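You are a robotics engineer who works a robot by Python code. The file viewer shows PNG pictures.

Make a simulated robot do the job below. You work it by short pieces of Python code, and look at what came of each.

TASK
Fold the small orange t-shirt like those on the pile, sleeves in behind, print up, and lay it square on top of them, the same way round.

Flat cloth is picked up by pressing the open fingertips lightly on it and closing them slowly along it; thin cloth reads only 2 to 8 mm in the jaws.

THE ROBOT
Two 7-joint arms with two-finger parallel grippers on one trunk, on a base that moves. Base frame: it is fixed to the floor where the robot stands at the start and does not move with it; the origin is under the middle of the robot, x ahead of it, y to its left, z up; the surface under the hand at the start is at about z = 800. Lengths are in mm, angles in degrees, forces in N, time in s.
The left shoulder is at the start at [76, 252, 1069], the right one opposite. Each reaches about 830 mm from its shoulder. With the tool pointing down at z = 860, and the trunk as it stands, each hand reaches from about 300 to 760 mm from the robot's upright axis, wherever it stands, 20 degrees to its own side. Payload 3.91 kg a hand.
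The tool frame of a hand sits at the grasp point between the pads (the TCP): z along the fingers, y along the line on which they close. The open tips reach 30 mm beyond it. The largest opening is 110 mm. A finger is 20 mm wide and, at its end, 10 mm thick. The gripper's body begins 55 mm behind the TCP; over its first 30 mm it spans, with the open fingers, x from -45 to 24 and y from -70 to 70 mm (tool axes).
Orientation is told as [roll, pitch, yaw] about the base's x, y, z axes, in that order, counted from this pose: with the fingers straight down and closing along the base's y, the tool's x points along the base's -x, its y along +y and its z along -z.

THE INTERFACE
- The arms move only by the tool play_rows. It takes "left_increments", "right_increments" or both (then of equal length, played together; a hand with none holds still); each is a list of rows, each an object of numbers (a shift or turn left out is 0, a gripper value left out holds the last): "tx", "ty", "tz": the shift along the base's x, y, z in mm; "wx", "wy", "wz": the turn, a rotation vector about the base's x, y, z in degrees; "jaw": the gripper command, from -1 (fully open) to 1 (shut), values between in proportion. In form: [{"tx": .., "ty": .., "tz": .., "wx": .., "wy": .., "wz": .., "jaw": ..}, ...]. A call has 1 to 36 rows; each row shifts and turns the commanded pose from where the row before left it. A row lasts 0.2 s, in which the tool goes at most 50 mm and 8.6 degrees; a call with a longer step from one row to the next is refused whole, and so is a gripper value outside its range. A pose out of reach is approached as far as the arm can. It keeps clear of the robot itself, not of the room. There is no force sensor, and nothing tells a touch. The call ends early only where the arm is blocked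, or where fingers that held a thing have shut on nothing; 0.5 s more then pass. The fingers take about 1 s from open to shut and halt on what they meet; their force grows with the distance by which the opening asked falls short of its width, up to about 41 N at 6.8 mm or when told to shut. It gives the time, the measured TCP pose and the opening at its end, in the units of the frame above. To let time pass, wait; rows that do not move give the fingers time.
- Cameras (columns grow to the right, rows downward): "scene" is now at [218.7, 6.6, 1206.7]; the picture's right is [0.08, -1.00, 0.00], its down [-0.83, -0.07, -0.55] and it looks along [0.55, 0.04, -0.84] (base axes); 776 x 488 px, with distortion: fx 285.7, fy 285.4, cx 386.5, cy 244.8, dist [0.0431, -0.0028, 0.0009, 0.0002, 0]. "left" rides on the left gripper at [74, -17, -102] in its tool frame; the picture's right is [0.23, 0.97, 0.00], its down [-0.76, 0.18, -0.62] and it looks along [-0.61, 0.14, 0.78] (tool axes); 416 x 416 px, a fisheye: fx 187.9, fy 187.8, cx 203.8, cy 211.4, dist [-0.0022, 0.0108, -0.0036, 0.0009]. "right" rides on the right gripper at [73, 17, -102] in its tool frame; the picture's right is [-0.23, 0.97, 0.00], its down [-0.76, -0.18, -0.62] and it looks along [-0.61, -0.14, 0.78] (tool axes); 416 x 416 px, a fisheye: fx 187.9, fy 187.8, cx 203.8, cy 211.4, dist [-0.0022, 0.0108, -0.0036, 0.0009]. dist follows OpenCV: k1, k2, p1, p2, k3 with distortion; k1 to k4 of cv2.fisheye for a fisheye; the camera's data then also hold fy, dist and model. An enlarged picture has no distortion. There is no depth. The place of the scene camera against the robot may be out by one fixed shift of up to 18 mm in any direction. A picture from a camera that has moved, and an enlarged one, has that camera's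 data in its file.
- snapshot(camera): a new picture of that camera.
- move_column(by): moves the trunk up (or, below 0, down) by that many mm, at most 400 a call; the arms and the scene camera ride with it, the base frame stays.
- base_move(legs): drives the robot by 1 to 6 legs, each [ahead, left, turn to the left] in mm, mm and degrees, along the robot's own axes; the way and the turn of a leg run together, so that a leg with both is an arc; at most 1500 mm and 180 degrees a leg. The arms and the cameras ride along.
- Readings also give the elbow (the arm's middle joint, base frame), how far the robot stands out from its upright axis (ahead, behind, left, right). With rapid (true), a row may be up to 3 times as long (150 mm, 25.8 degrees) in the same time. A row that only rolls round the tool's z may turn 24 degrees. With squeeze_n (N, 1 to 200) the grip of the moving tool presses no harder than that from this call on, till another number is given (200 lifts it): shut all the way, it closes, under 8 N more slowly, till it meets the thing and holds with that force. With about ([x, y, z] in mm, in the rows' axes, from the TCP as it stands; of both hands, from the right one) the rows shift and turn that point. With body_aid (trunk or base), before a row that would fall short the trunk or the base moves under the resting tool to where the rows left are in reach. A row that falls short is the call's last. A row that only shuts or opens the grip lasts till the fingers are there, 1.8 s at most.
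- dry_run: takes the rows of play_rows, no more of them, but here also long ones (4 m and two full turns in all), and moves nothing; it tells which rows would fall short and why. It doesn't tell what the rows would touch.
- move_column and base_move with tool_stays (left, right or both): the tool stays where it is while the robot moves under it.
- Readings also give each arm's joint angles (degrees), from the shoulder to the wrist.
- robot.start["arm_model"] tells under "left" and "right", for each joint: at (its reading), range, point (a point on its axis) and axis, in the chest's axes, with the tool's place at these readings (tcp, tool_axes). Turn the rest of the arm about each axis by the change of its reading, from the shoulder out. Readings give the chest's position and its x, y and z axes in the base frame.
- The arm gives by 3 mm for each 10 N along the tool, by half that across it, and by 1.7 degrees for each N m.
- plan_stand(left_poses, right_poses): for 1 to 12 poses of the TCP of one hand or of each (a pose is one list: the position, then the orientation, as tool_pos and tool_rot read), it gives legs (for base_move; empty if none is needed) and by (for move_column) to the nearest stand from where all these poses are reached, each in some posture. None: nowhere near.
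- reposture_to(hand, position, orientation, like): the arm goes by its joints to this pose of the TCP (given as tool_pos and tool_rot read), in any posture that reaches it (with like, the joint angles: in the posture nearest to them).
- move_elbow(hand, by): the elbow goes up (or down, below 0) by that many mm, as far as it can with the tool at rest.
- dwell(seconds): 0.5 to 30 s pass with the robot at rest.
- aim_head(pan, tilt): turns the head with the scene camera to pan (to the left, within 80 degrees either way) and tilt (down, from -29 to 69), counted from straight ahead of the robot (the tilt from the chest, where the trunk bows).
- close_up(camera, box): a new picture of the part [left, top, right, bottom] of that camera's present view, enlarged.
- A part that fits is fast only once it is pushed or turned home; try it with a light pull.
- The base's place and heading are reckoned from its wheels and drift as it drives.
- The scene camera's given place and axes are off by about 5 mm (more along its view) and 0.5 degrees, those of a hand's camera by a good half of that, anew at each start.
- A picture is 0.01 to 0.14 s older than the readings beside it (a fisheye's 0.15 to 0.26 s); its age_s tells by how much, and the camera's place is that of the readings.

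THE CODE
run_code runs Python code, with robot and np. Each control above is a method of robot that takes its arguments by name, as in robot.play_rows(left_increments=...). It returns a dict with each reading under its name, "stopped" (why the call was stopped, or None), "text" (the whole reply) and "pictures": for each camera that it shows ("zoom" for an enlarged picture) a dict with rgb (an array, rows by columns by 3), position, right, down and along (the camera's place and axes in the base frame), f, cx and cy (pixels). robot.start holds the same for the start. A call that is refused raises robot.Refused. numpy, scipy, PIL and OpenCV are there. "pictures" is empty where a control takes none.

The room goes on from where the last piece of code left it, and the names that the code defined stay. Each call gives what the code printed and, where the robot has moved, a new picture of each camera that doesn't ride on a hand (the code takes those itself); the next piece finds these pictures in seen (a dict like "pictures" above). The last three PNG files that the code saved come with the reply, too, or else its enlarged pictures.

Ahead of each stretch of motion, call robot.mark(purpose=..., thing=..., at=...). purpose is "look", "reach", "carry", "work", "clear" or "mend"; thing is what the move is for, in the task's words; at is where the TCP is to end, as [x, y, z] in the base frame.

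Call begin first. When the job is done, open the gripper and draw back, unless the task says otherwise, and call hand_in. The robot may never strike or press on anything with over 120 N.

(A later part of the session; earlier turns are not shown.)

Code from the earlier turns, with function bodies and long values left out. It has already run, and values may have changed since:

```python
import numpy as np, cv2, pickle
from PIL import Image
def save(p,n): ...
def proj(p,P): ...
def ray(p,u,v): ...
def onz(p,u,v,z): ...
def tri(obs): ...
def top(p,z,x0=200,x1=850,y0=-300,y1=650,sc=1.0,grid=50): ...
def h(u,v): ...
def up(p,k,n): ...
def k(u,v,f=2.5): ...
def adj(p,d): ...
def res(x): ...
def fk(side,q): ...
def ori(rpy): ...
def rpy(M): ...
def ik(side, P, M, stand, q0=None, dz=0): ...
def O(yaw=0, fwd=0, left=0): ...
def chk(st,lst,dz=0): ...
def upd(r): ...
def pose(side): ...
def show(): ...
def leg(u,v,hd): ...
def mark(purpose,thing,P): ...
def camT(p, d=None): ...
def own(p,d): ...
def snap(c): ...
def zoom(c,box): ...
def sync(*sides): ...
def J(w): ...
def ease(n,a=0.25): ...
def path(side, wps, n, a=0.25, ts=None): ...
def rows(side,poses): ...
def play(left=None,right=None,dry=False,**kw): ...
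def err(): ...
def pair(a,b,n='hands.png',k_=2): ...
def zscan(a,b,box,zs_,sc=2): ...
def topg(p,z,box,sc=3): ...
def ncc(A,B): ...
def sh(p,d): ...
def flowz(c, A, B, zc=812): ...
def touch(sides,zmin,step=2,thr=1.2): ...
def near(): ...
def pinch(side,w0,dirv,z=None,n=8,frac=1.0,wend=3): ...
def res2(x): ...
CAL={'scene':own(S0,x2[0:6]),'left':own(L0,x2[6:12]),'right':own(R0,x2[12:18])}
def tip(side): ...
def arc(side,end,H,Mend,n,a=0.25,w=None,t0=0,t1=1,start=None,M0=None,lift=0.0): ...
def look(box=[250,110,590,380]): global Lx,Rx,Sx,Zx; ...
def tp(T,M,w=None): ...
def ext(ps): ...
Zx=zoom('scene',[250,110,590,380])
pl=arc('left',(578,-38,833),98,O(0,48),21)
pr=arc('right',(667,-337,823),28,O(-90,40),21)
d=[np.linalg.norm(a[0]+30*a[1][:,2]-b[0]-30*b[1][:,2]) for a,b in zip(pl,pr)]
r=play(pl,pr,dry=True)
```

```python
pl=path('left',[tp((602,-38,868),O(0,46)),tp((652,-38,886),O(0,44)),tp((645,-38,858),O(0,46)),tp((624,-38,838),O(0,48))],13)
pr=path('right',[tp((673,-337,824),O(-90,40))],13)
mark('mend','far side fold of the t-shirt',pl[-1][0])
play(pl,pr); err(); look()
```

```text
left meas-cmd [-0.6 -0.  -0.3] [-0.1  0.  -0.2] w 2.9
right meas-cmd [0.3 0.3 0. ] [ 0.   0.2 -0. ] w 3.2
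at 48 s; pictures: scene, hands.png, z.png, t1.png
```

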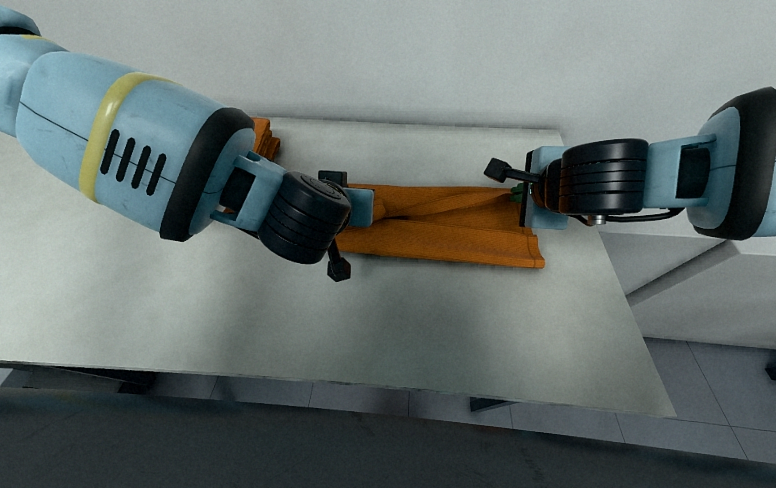

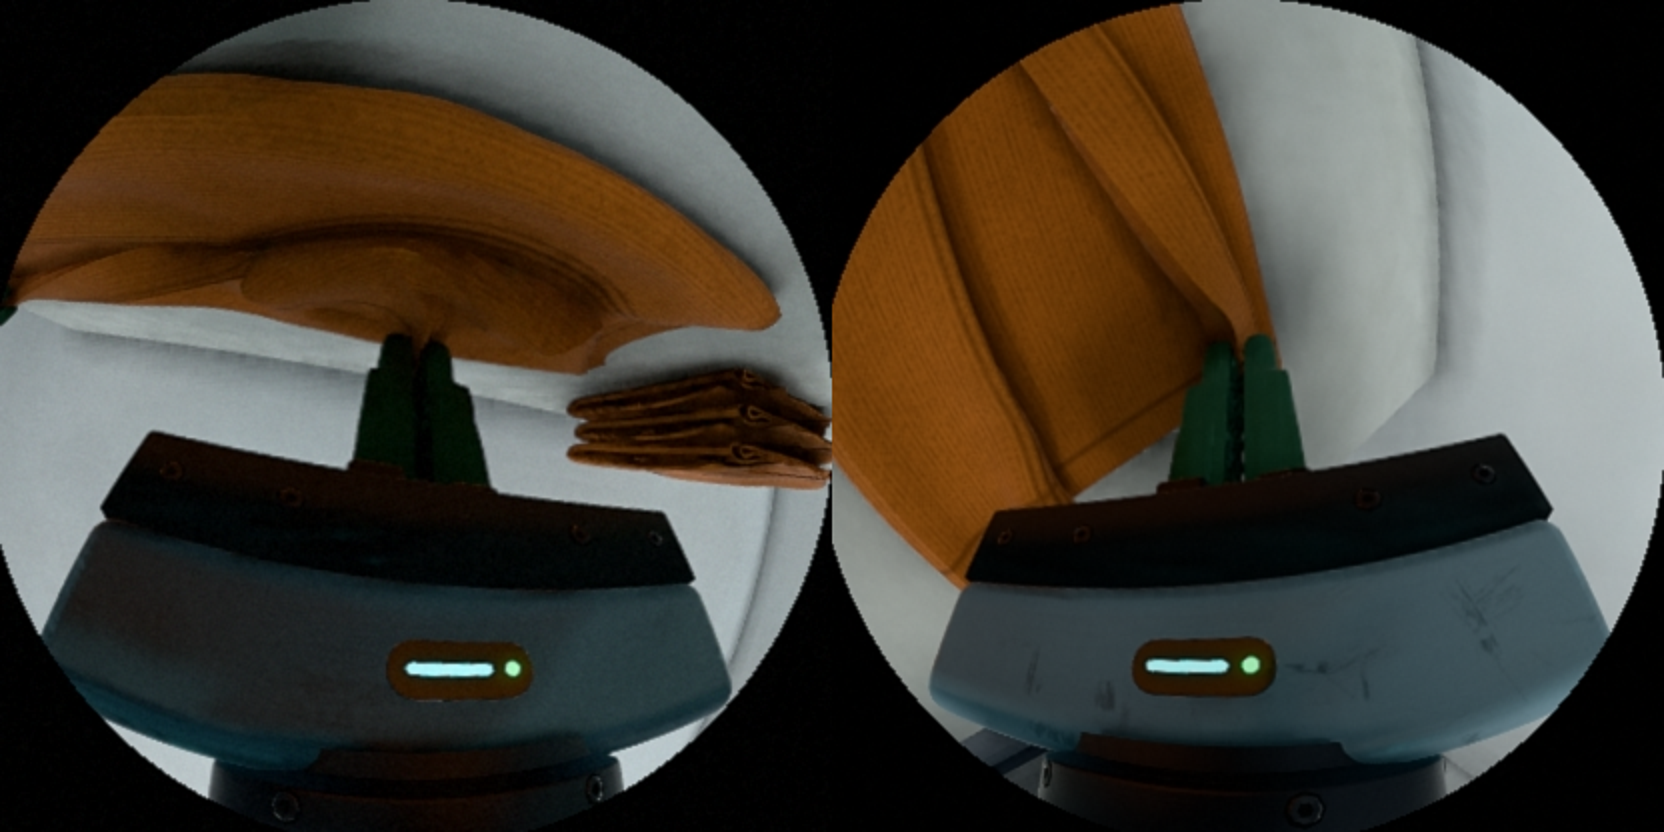

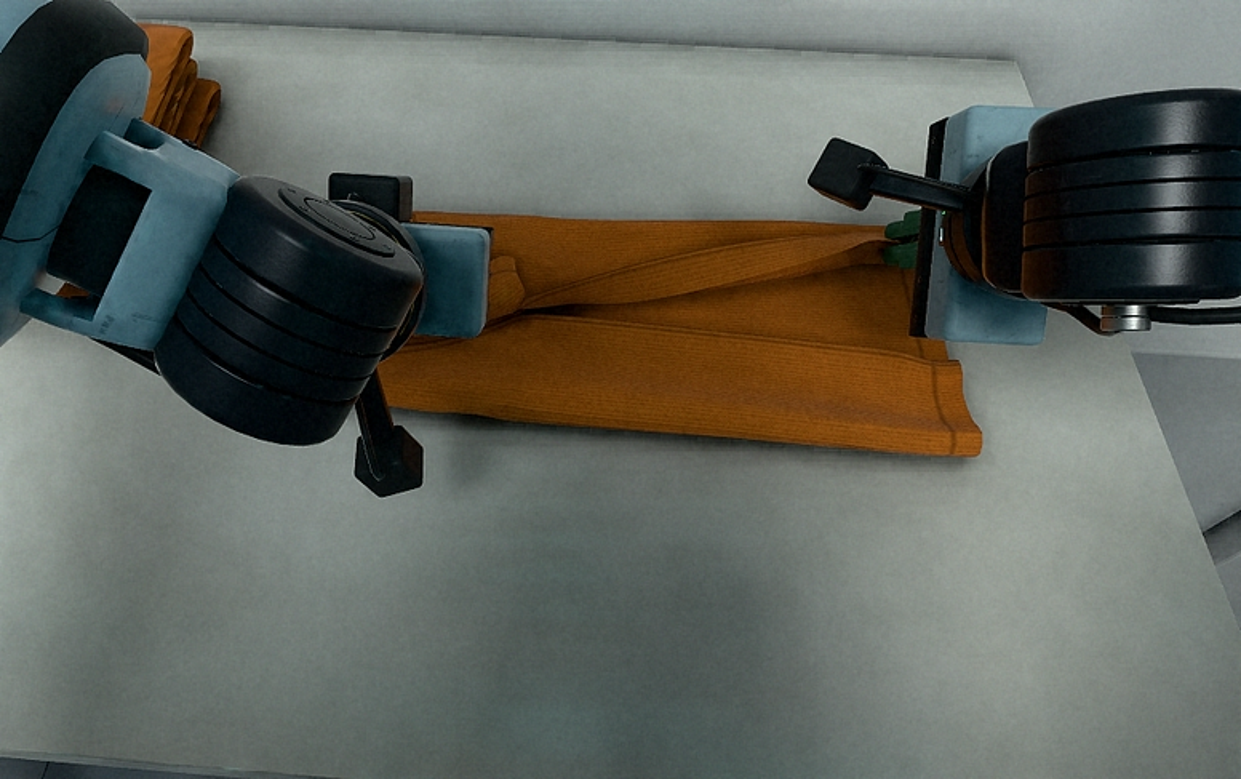

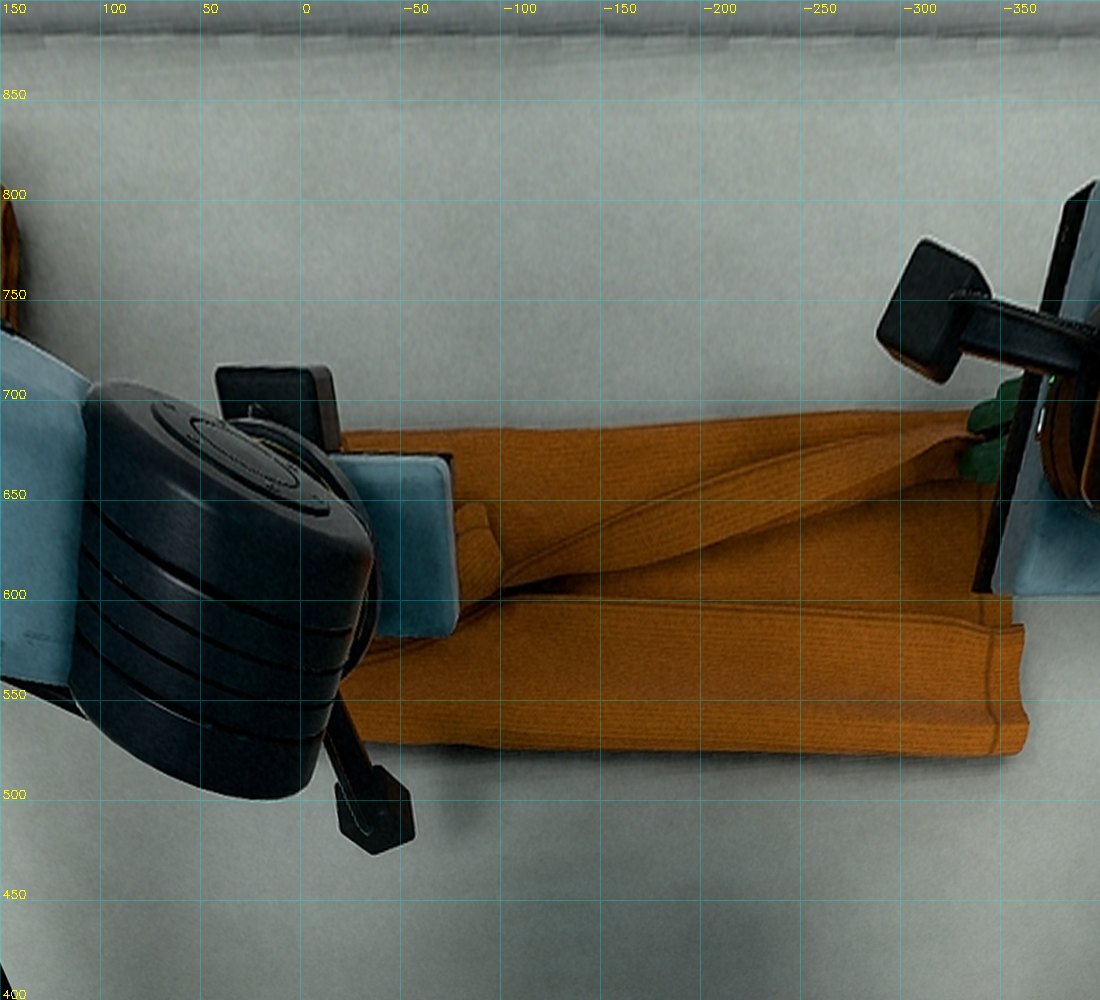

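```python
tsx=[.22,.45,.62,.82,1]
pl=path('left',[tp((645,-39,895),O(0,47)),tp((712,-40,936),O(0,45)),tp((700,-39,900),O(0,45)),tp((660,-38,860),O(0,47)),tp((626,-38,838),O(0,48))],21,ts=tsx,a=0.15)
pr=path('right',[tp((682,-337,836),O(-90,34)),tp((704,-337,843),O(-90,26)),tp((697,-337,838),O(-90,30)),tp((680,-337,830),O(-90,37)),tp((668,-337,824),O(-90,40))],21,ts=tsx,a=0.15)
d=[np.linalg.norm(a[0]+30*a[1][:,2]-b[0]-30*b[1][:,2]) for a,b in zip(pl,pr)]; print(np.array(d))
mark('mend','far side fold of the t-shirt',pl[-1][0])
play(pl[:10],pr[:10]); err(); look(); PL,PR=pl,pr
```

```text
[303.4 303.7 304.2 304.8 305.7 306.6 307.7 309.3 310.9 311.  308.7 305.9
 303.9 302.6 301.7 301.2 301.1 301.3 301.7 302.1 302.3]
left meas-cmd [-0.3  0.4  0.5] [-0.1 -0.3  0.1] w 2.9
right meas-cmd [0.1 0.2 0.5] [-0.   0.   0.2] w 3.2
at 50 s; pictures: scene, hands.png, z.png, t1.png
```

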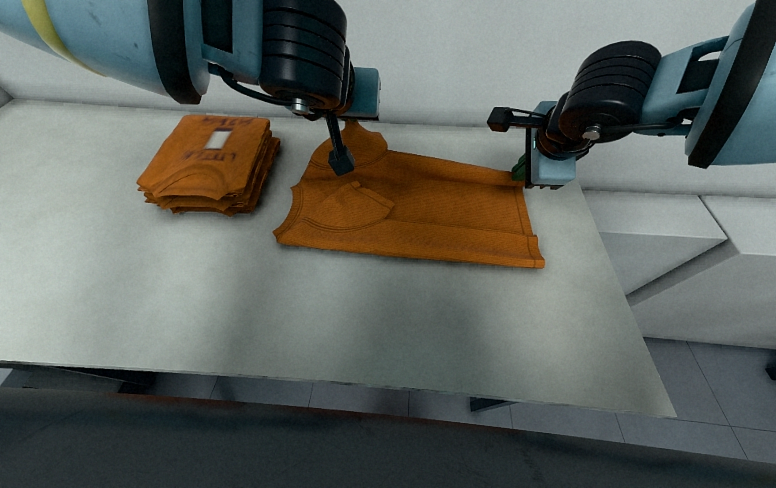

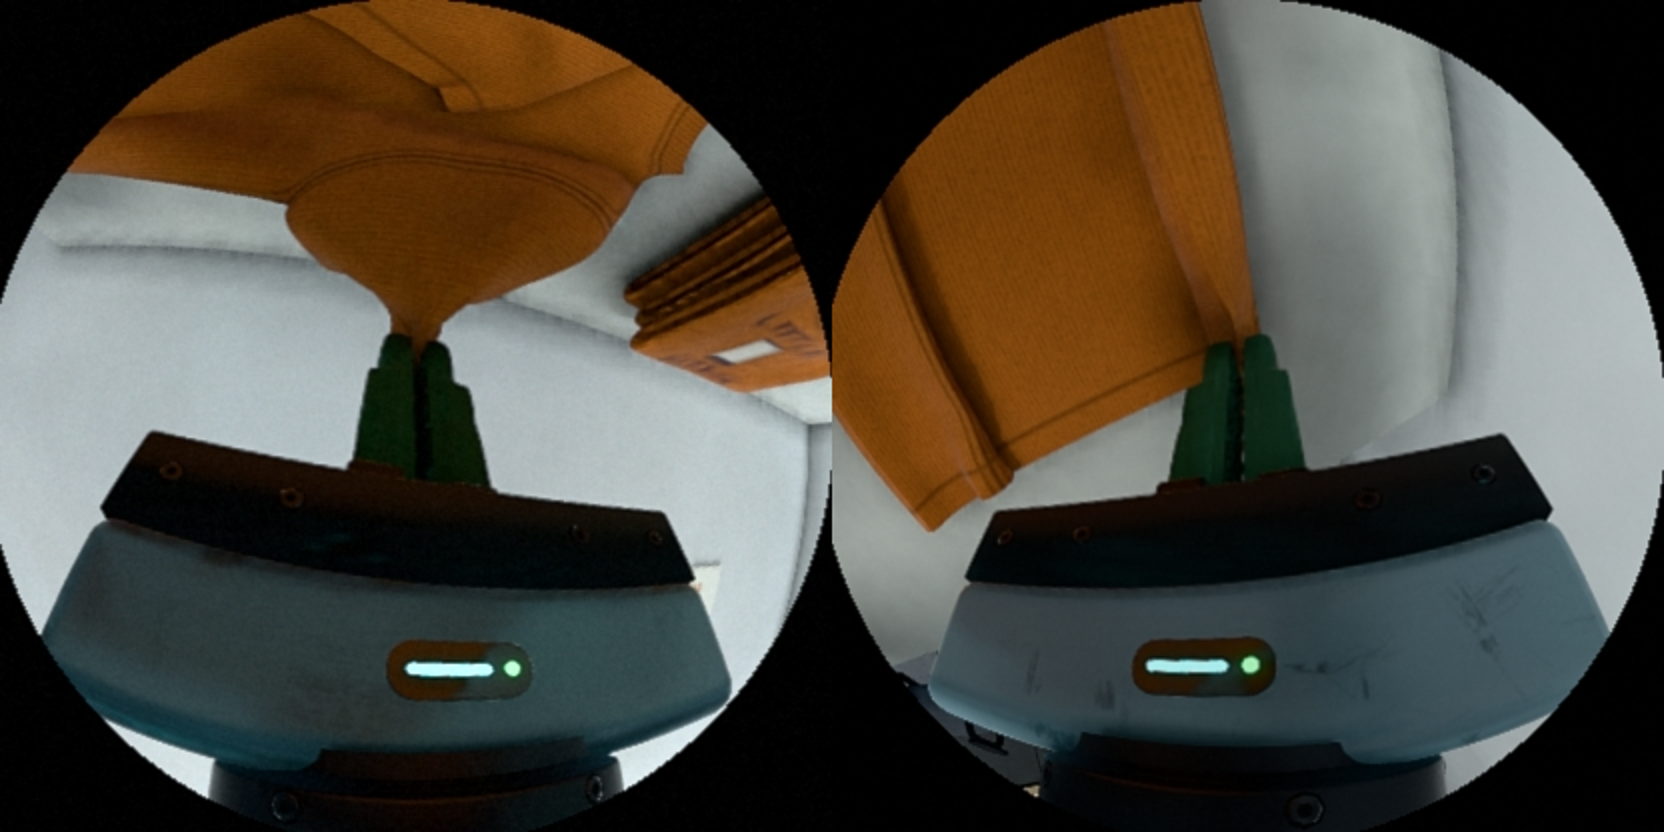

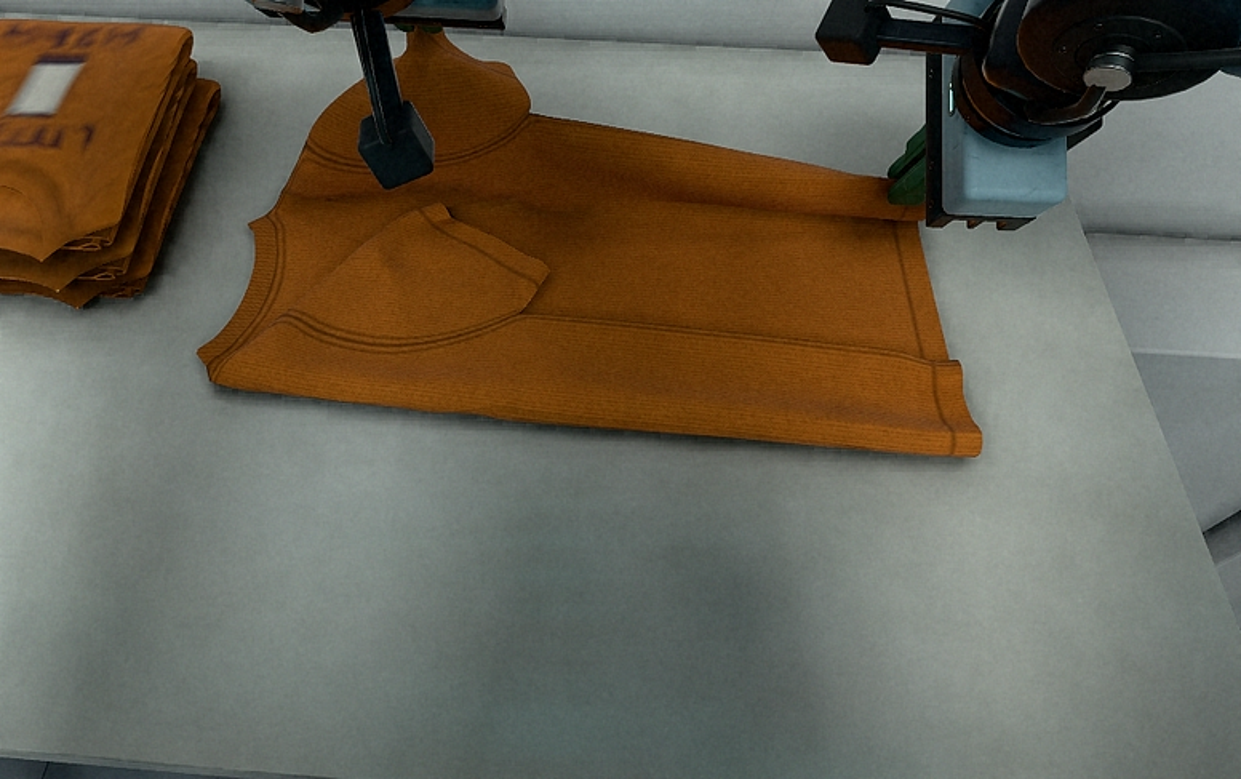

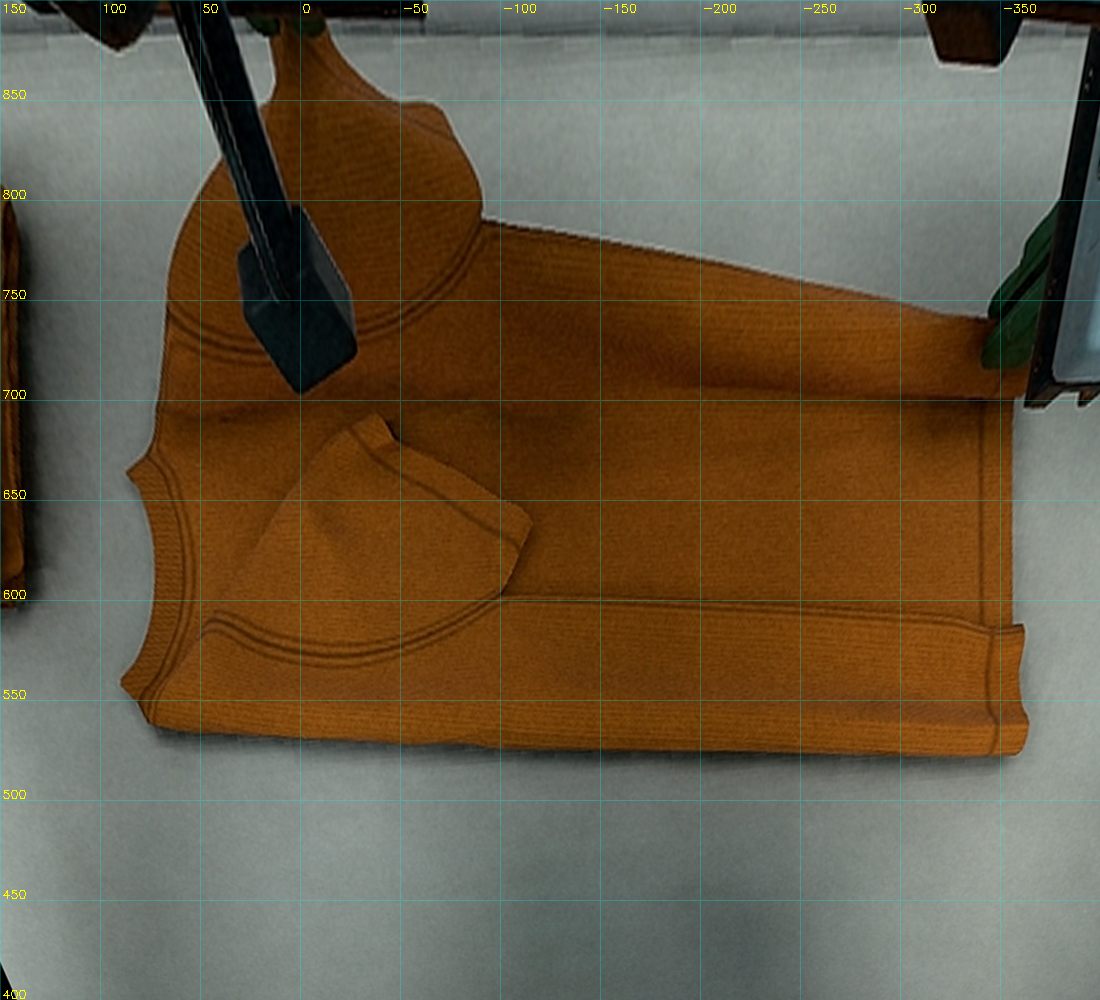

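```python
print(tip('left'),tip('right'))
tsx=[.3,.55,.78,1]
pl=path('left',[tp((722,-39,905),O(0,50)),tp((705,-38,880),O(0,52)),tp((668,-38,864),O(0,52)),tp((634,-38,850),O(0,52))],13,ts=tsx,a=0.2)
pr=path('right',[tp((700,-337,838),O(-90,30)),tp((688,-337,832),O(-90,35)),tp((676,-337,827),O(-90,38)),tp((668,-337,824),O(-90,40))],13,ts=tsx,a=0.2)
print(ext(pl))
mark('work','fold far side and sleeve of the t-shirt in',pl[-1][0])
play(pl,pr); err(); look()
```

```text
[711.7 -40.  934.8] [ 704.  -337.   842.9]
(array([ 426.8, -111.9,  851.4]), array([ 689. ,   34. , 1125.9]))
left meas-cmd [0.1 0.5 0. ] [ 0.2 -0.1  0.1] w 2.9
right meas-cmd [ 0.3  0.9 -0.1] [-0.   0.2  0.1] w 3.2
at 54 s; pictures: scene, hands.png, z.png, t1.png
```

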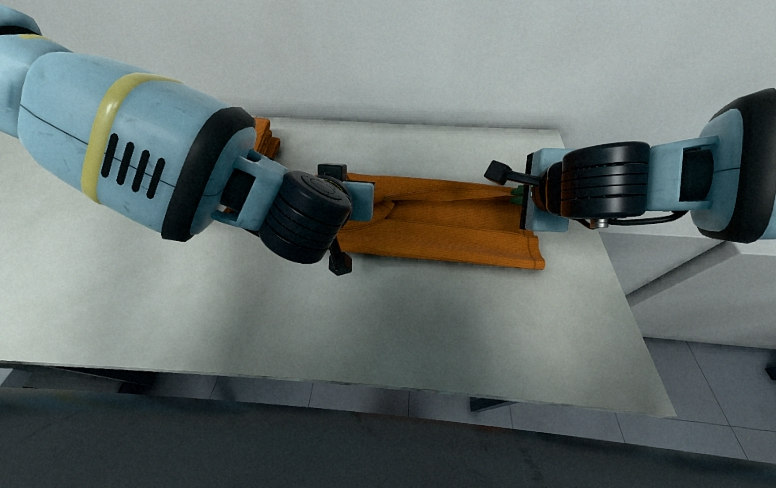

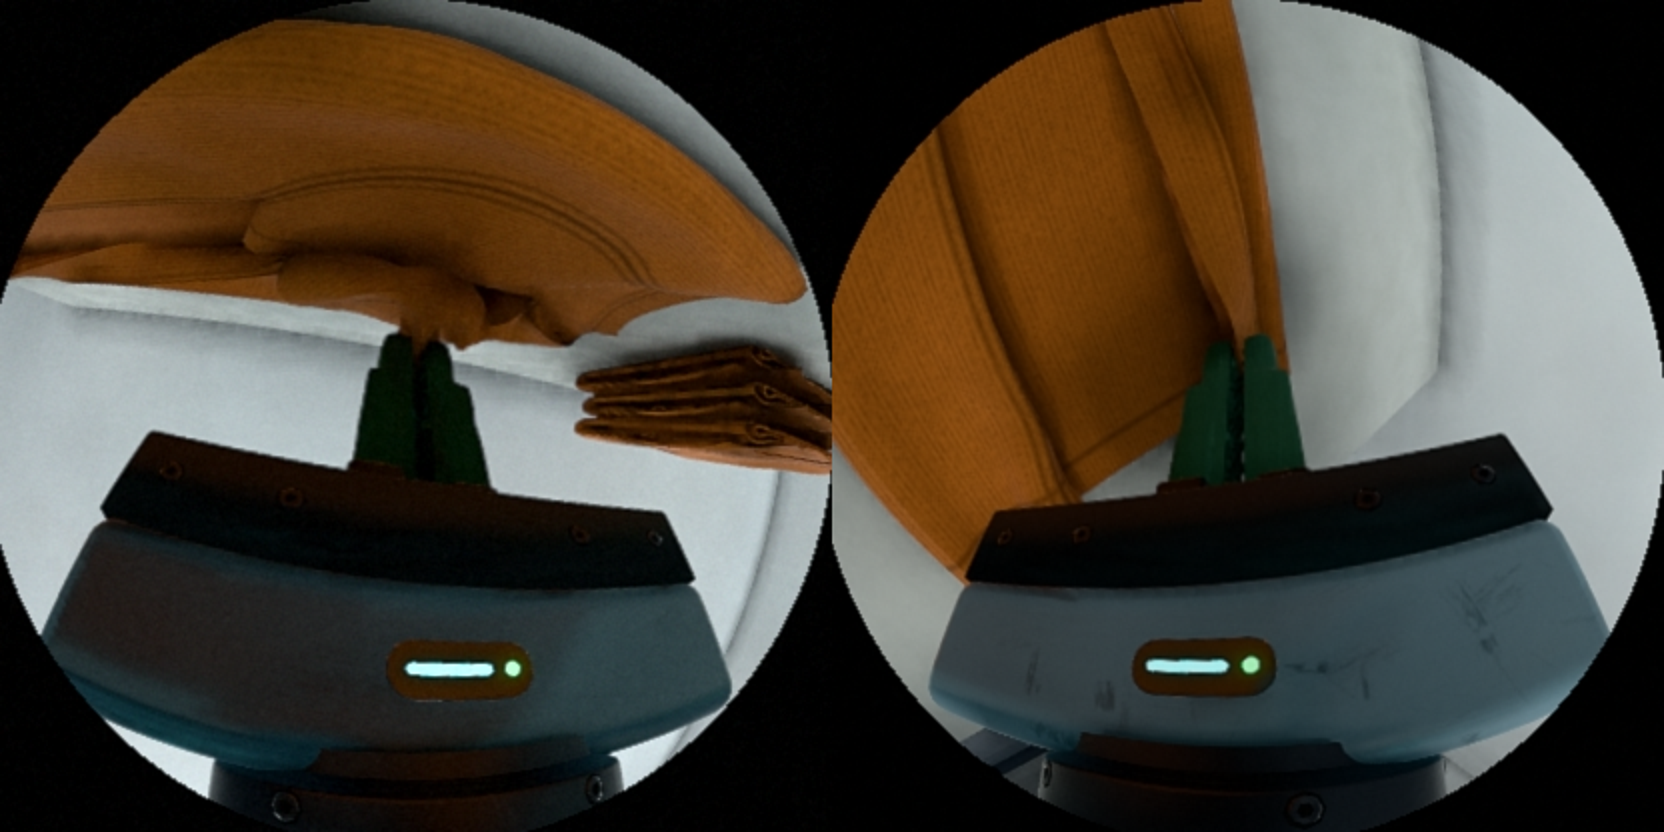

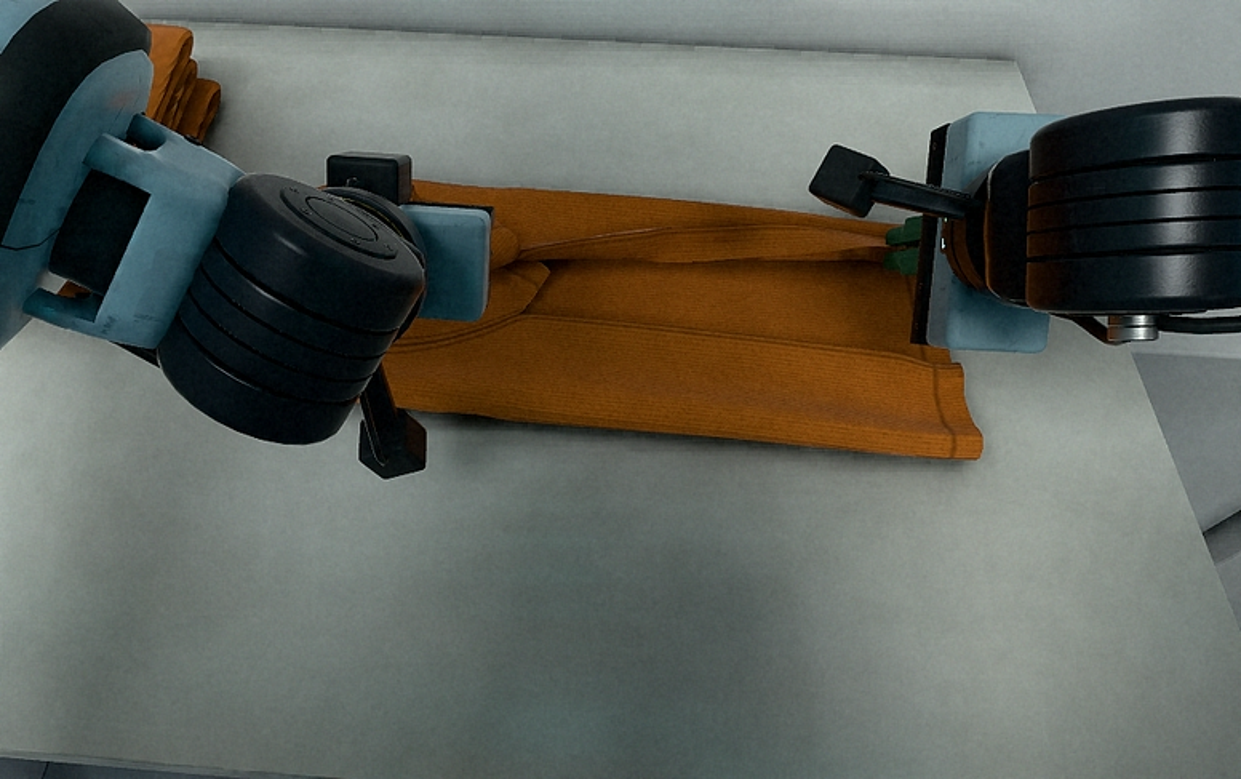

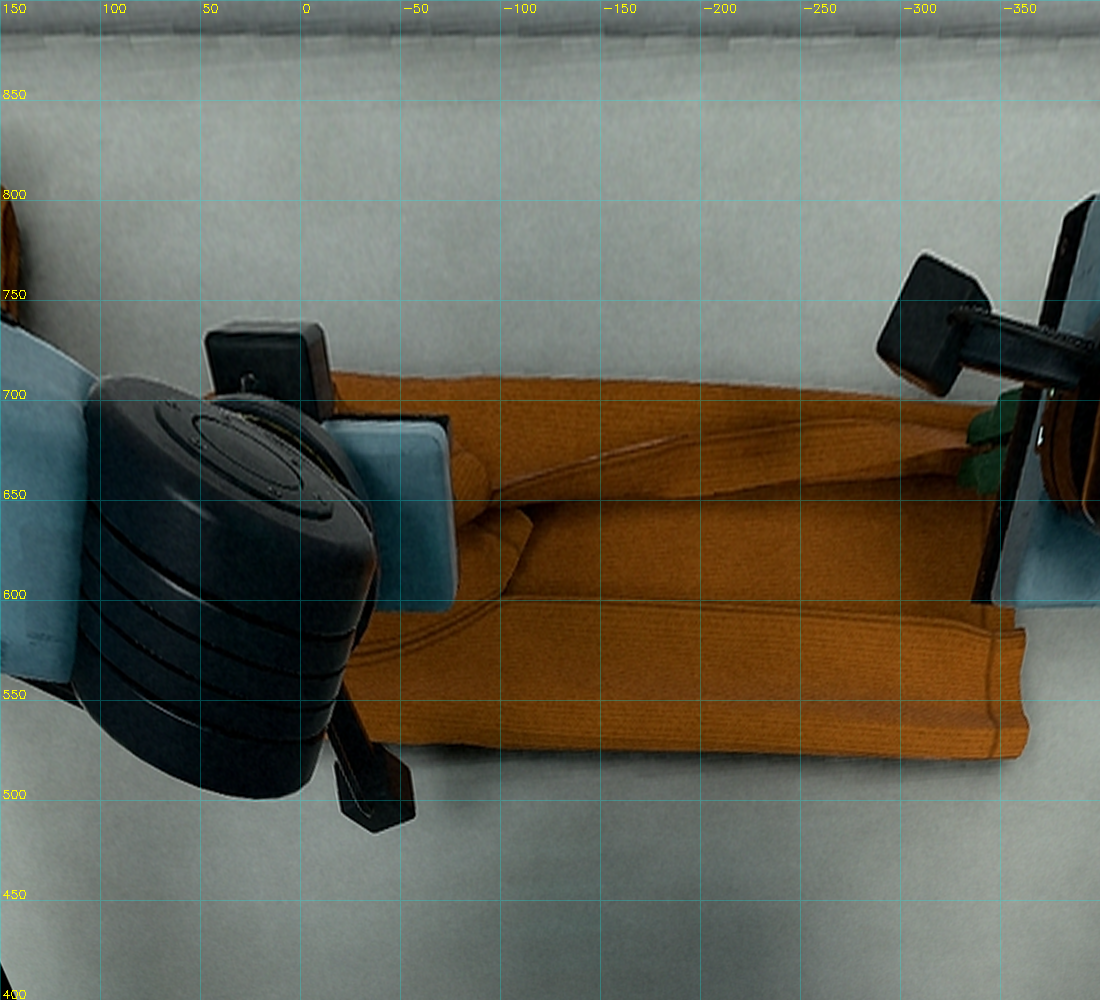

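```python
pl=path('left',[tp((600,-36,846),O(0,55))],5); print(ext(pl))
mark('work','fold far side and sleeve of the t-shirt in',pl[-1][0])
play(pl+[pl[-1]],None); err(); look(); up(zoom('left',[110,90,320,220]),2.2,'t2.png')
```

```text
(array([ 388.2, -109.8,  839.5]), array([ 591.3,   36. , 1027.4]))
left meas-cmd [-0.   0.7 -0. ] [0.1 0.  0.1] w 2.9
right meas-cmd [0.3 0.9 0. ] [-0.   0.2  0.2] w 3.2
at 55 s; pictures: scene, z.png, t1.png, t2.png
```

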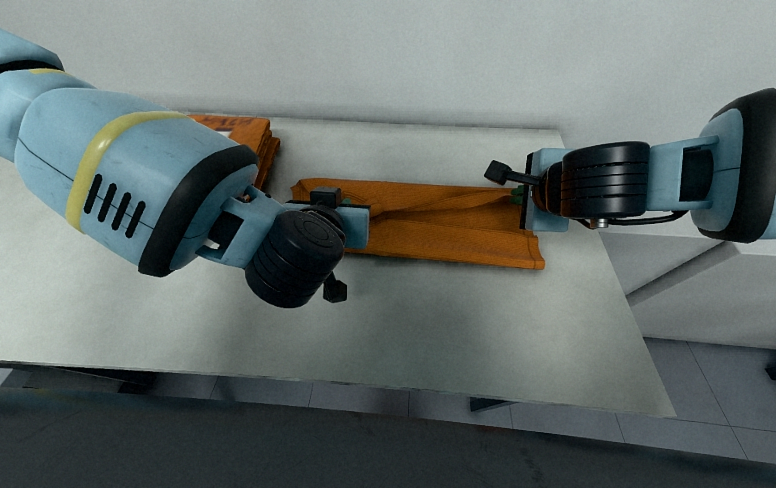

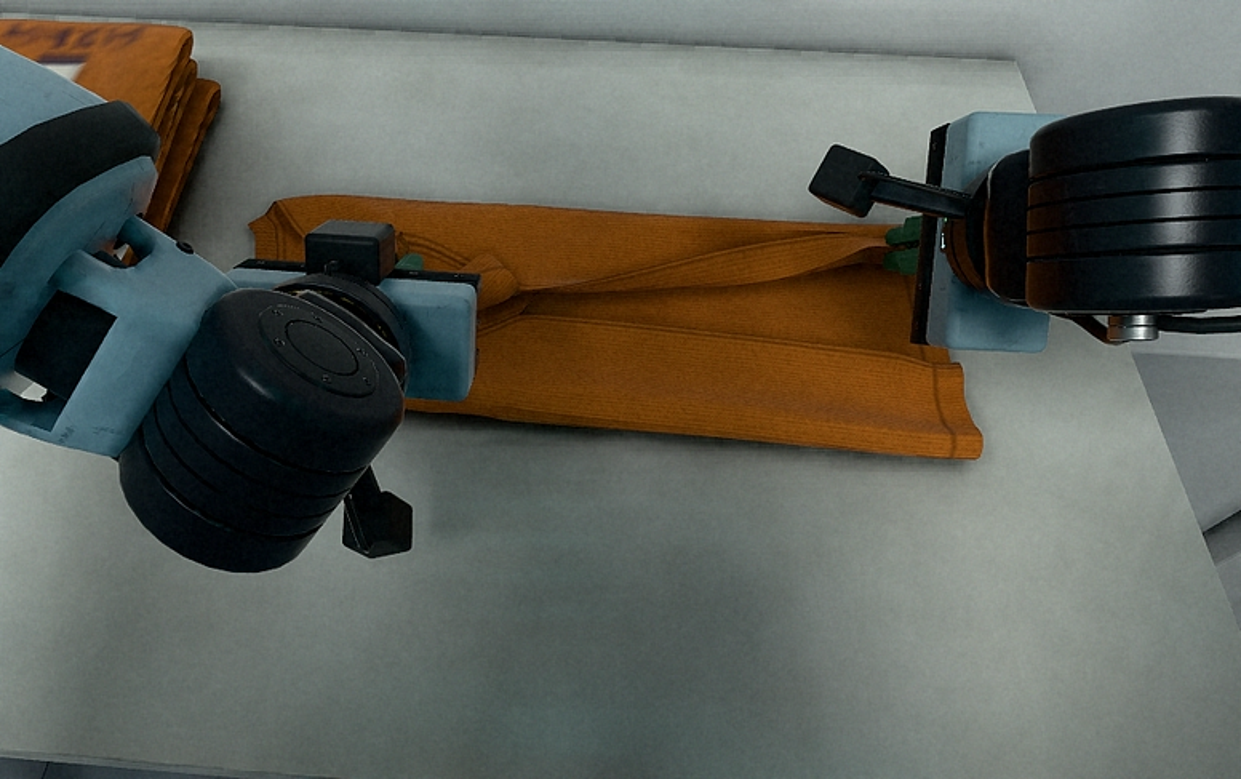

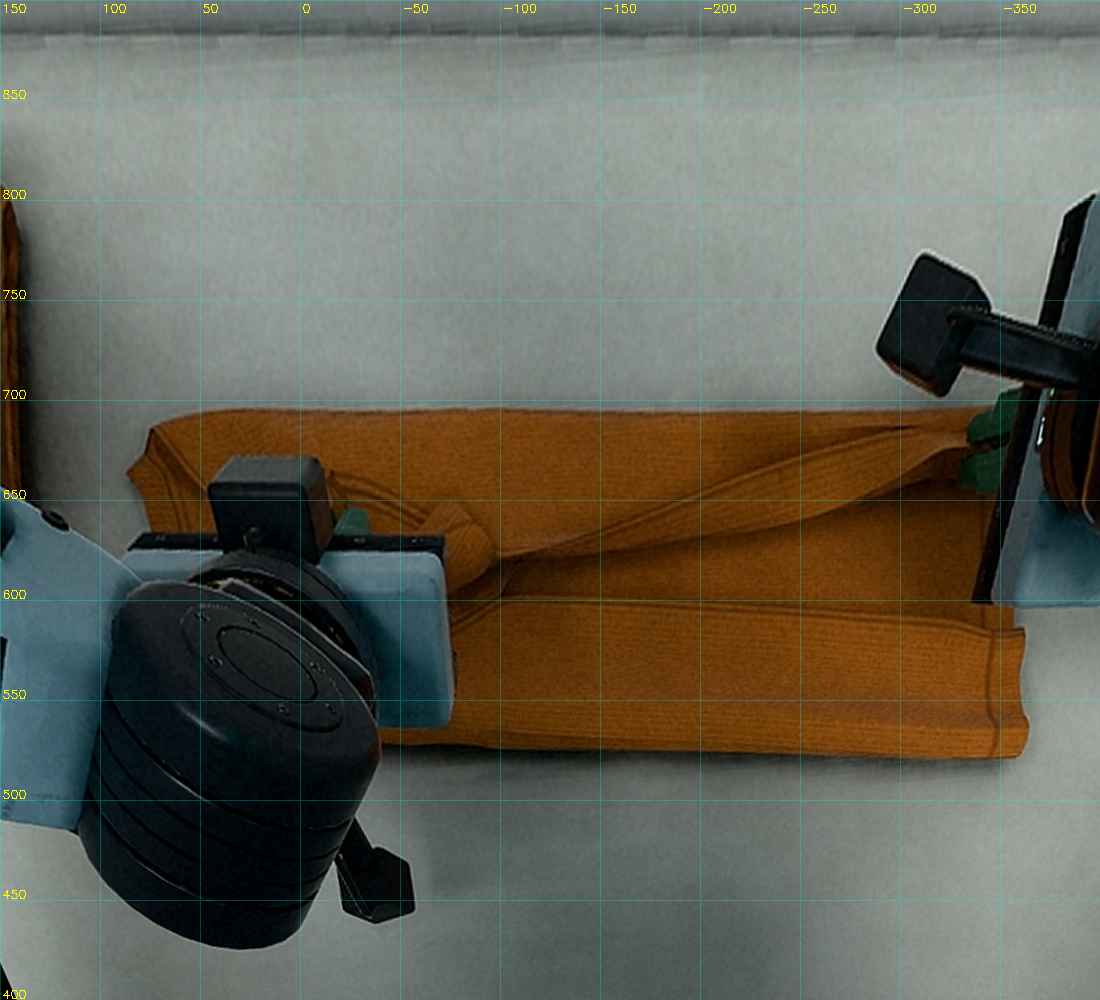

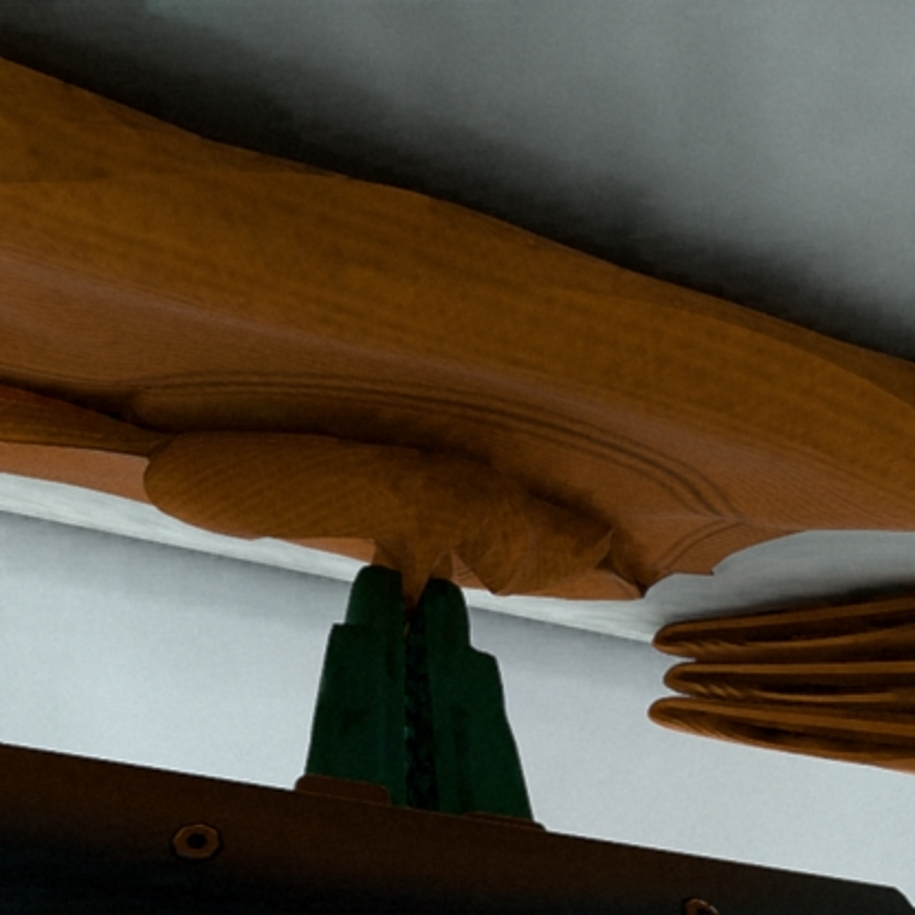

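```python
pl=path('left',[tp((616,-36,838),O(0,50))],4); pr=path('right',[tp((668,-337,824),O(-90,38))],4)
mark('clear','far side of the t-shirt',tp((612,-36,834),O(0,45))[0])
play(pl,pr)
pl=path('left',[tp((612,-36,834),O(0,45),24)],4,a=0); pr=path('right',[tp((660,-337,824),O(-90,28),26)],4,a=0)
play(pl+[pl[-1]],pr+[pr[-1]]); err(); look()
```

```text
left meas-cmd [-0.3  0.7 -0.2] [-0.1 -0.2  0.1] w 24.0
right meas-cmd [0.8 0.3 0. ] [0.2 0.2 0.2] w 26.2
at 58 s; pictures: scene, hands.png, z.png, t1.png
```

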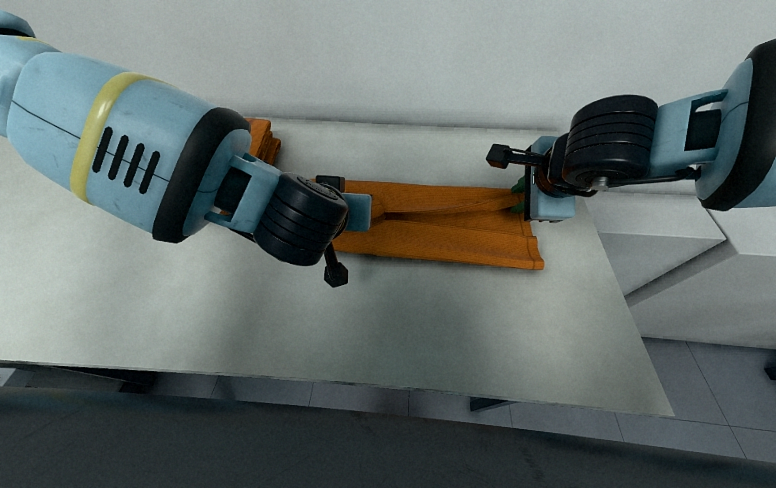

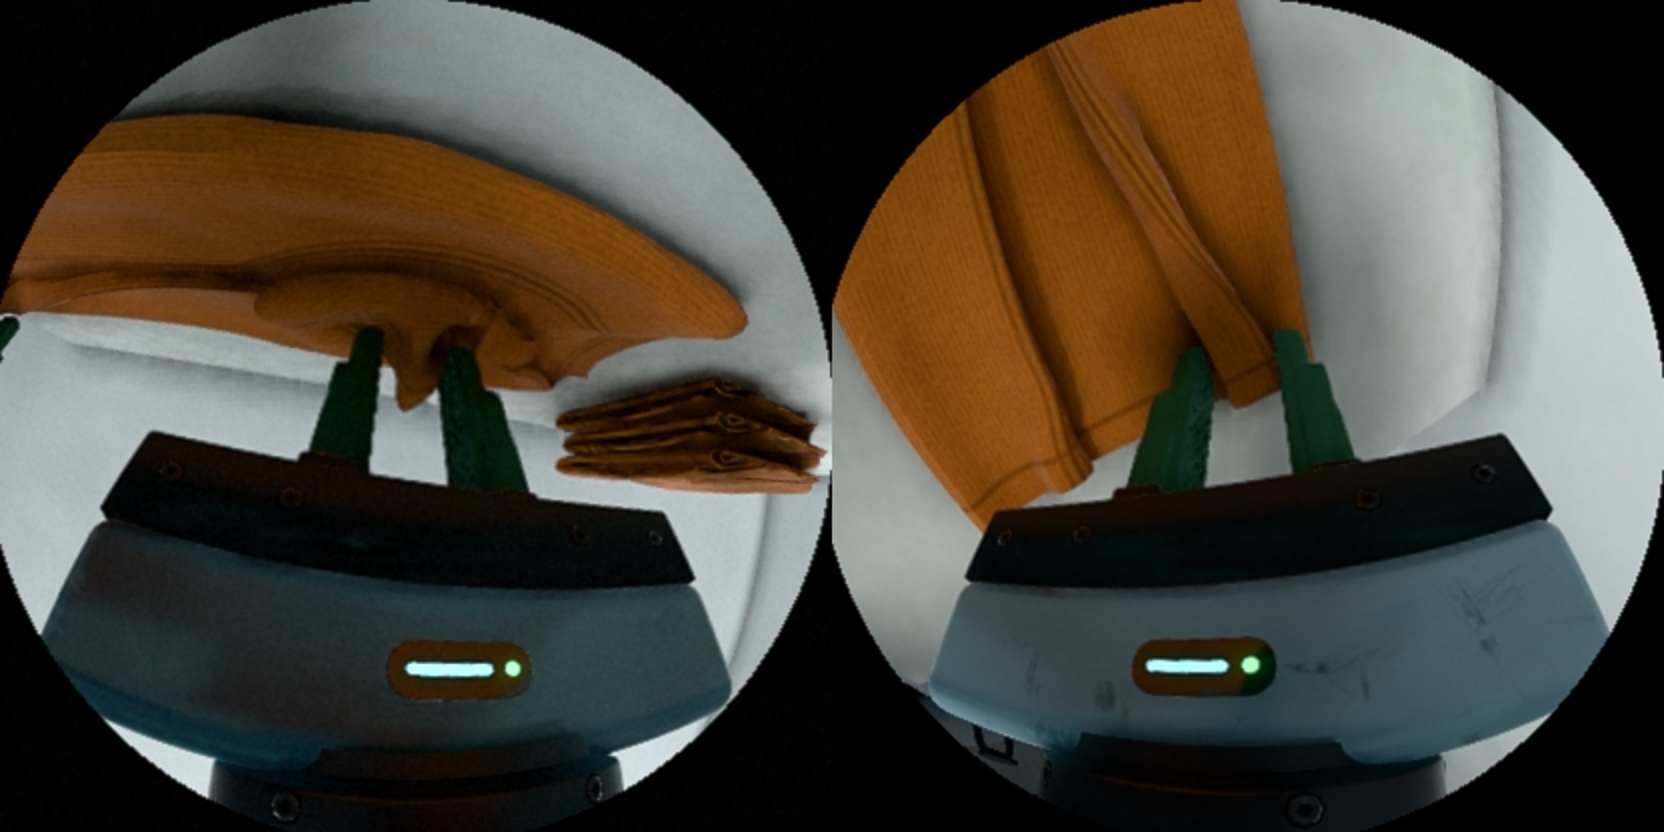

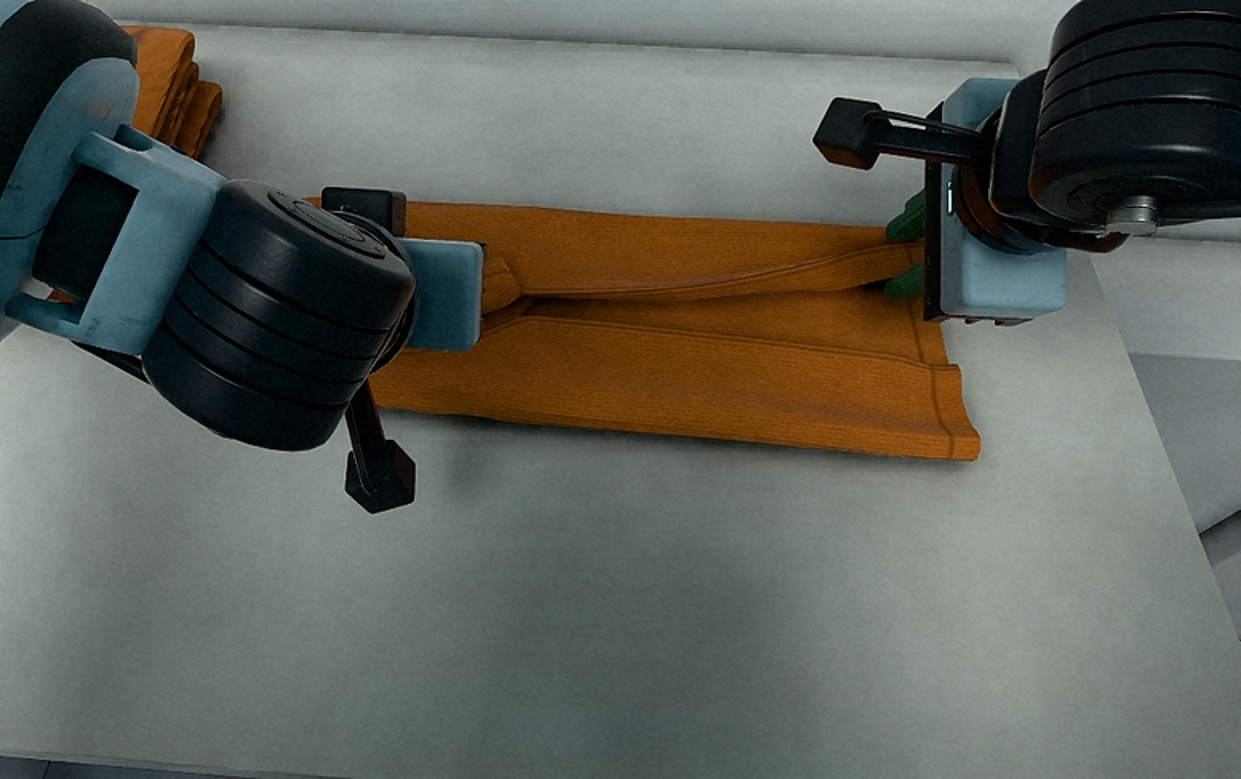

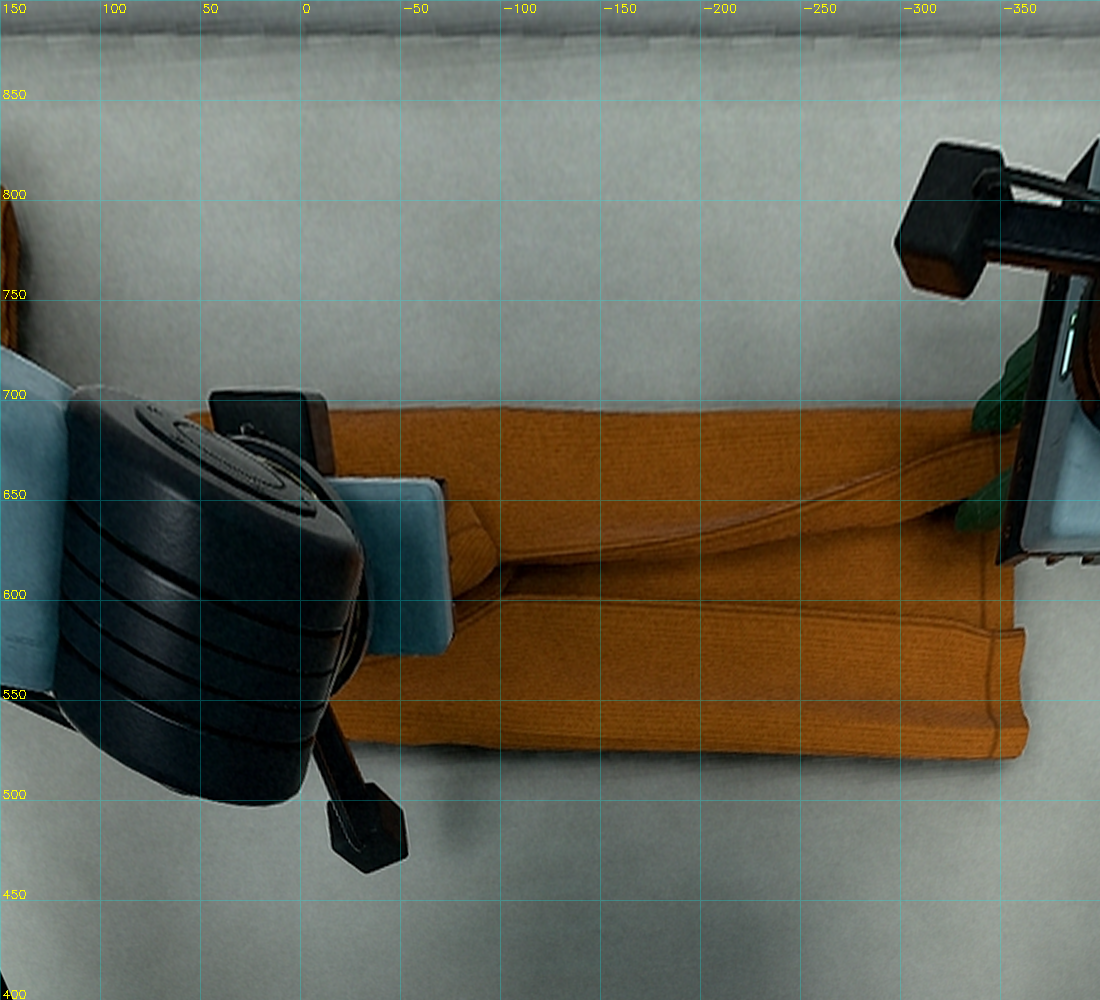

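```python
pl=path('left',[tp((578,-36,828),O(0,25))],7,a=0.2); pr=path('right',[tp((636,-337,822),O(-90,12)),tp((606,-337,824),O(-90,0))],7,a=0.2,ts=[.5,1])
mark('clear','far side of the t-shirt',pl[-1][0])
play(pl+[pl[-1]],pr+[pr[-1]]); err(); look()
```

```text
left meas-cmd [ 0.  -0.   0.4] [-0.3 -0.1  0.1] w 24.0
right meas-cmd [0.  1.2 0.1] [0.3 0.1 0.2] w 26.2
at 60 s; pictures: scene, hands.png, z.png, t1.png
```

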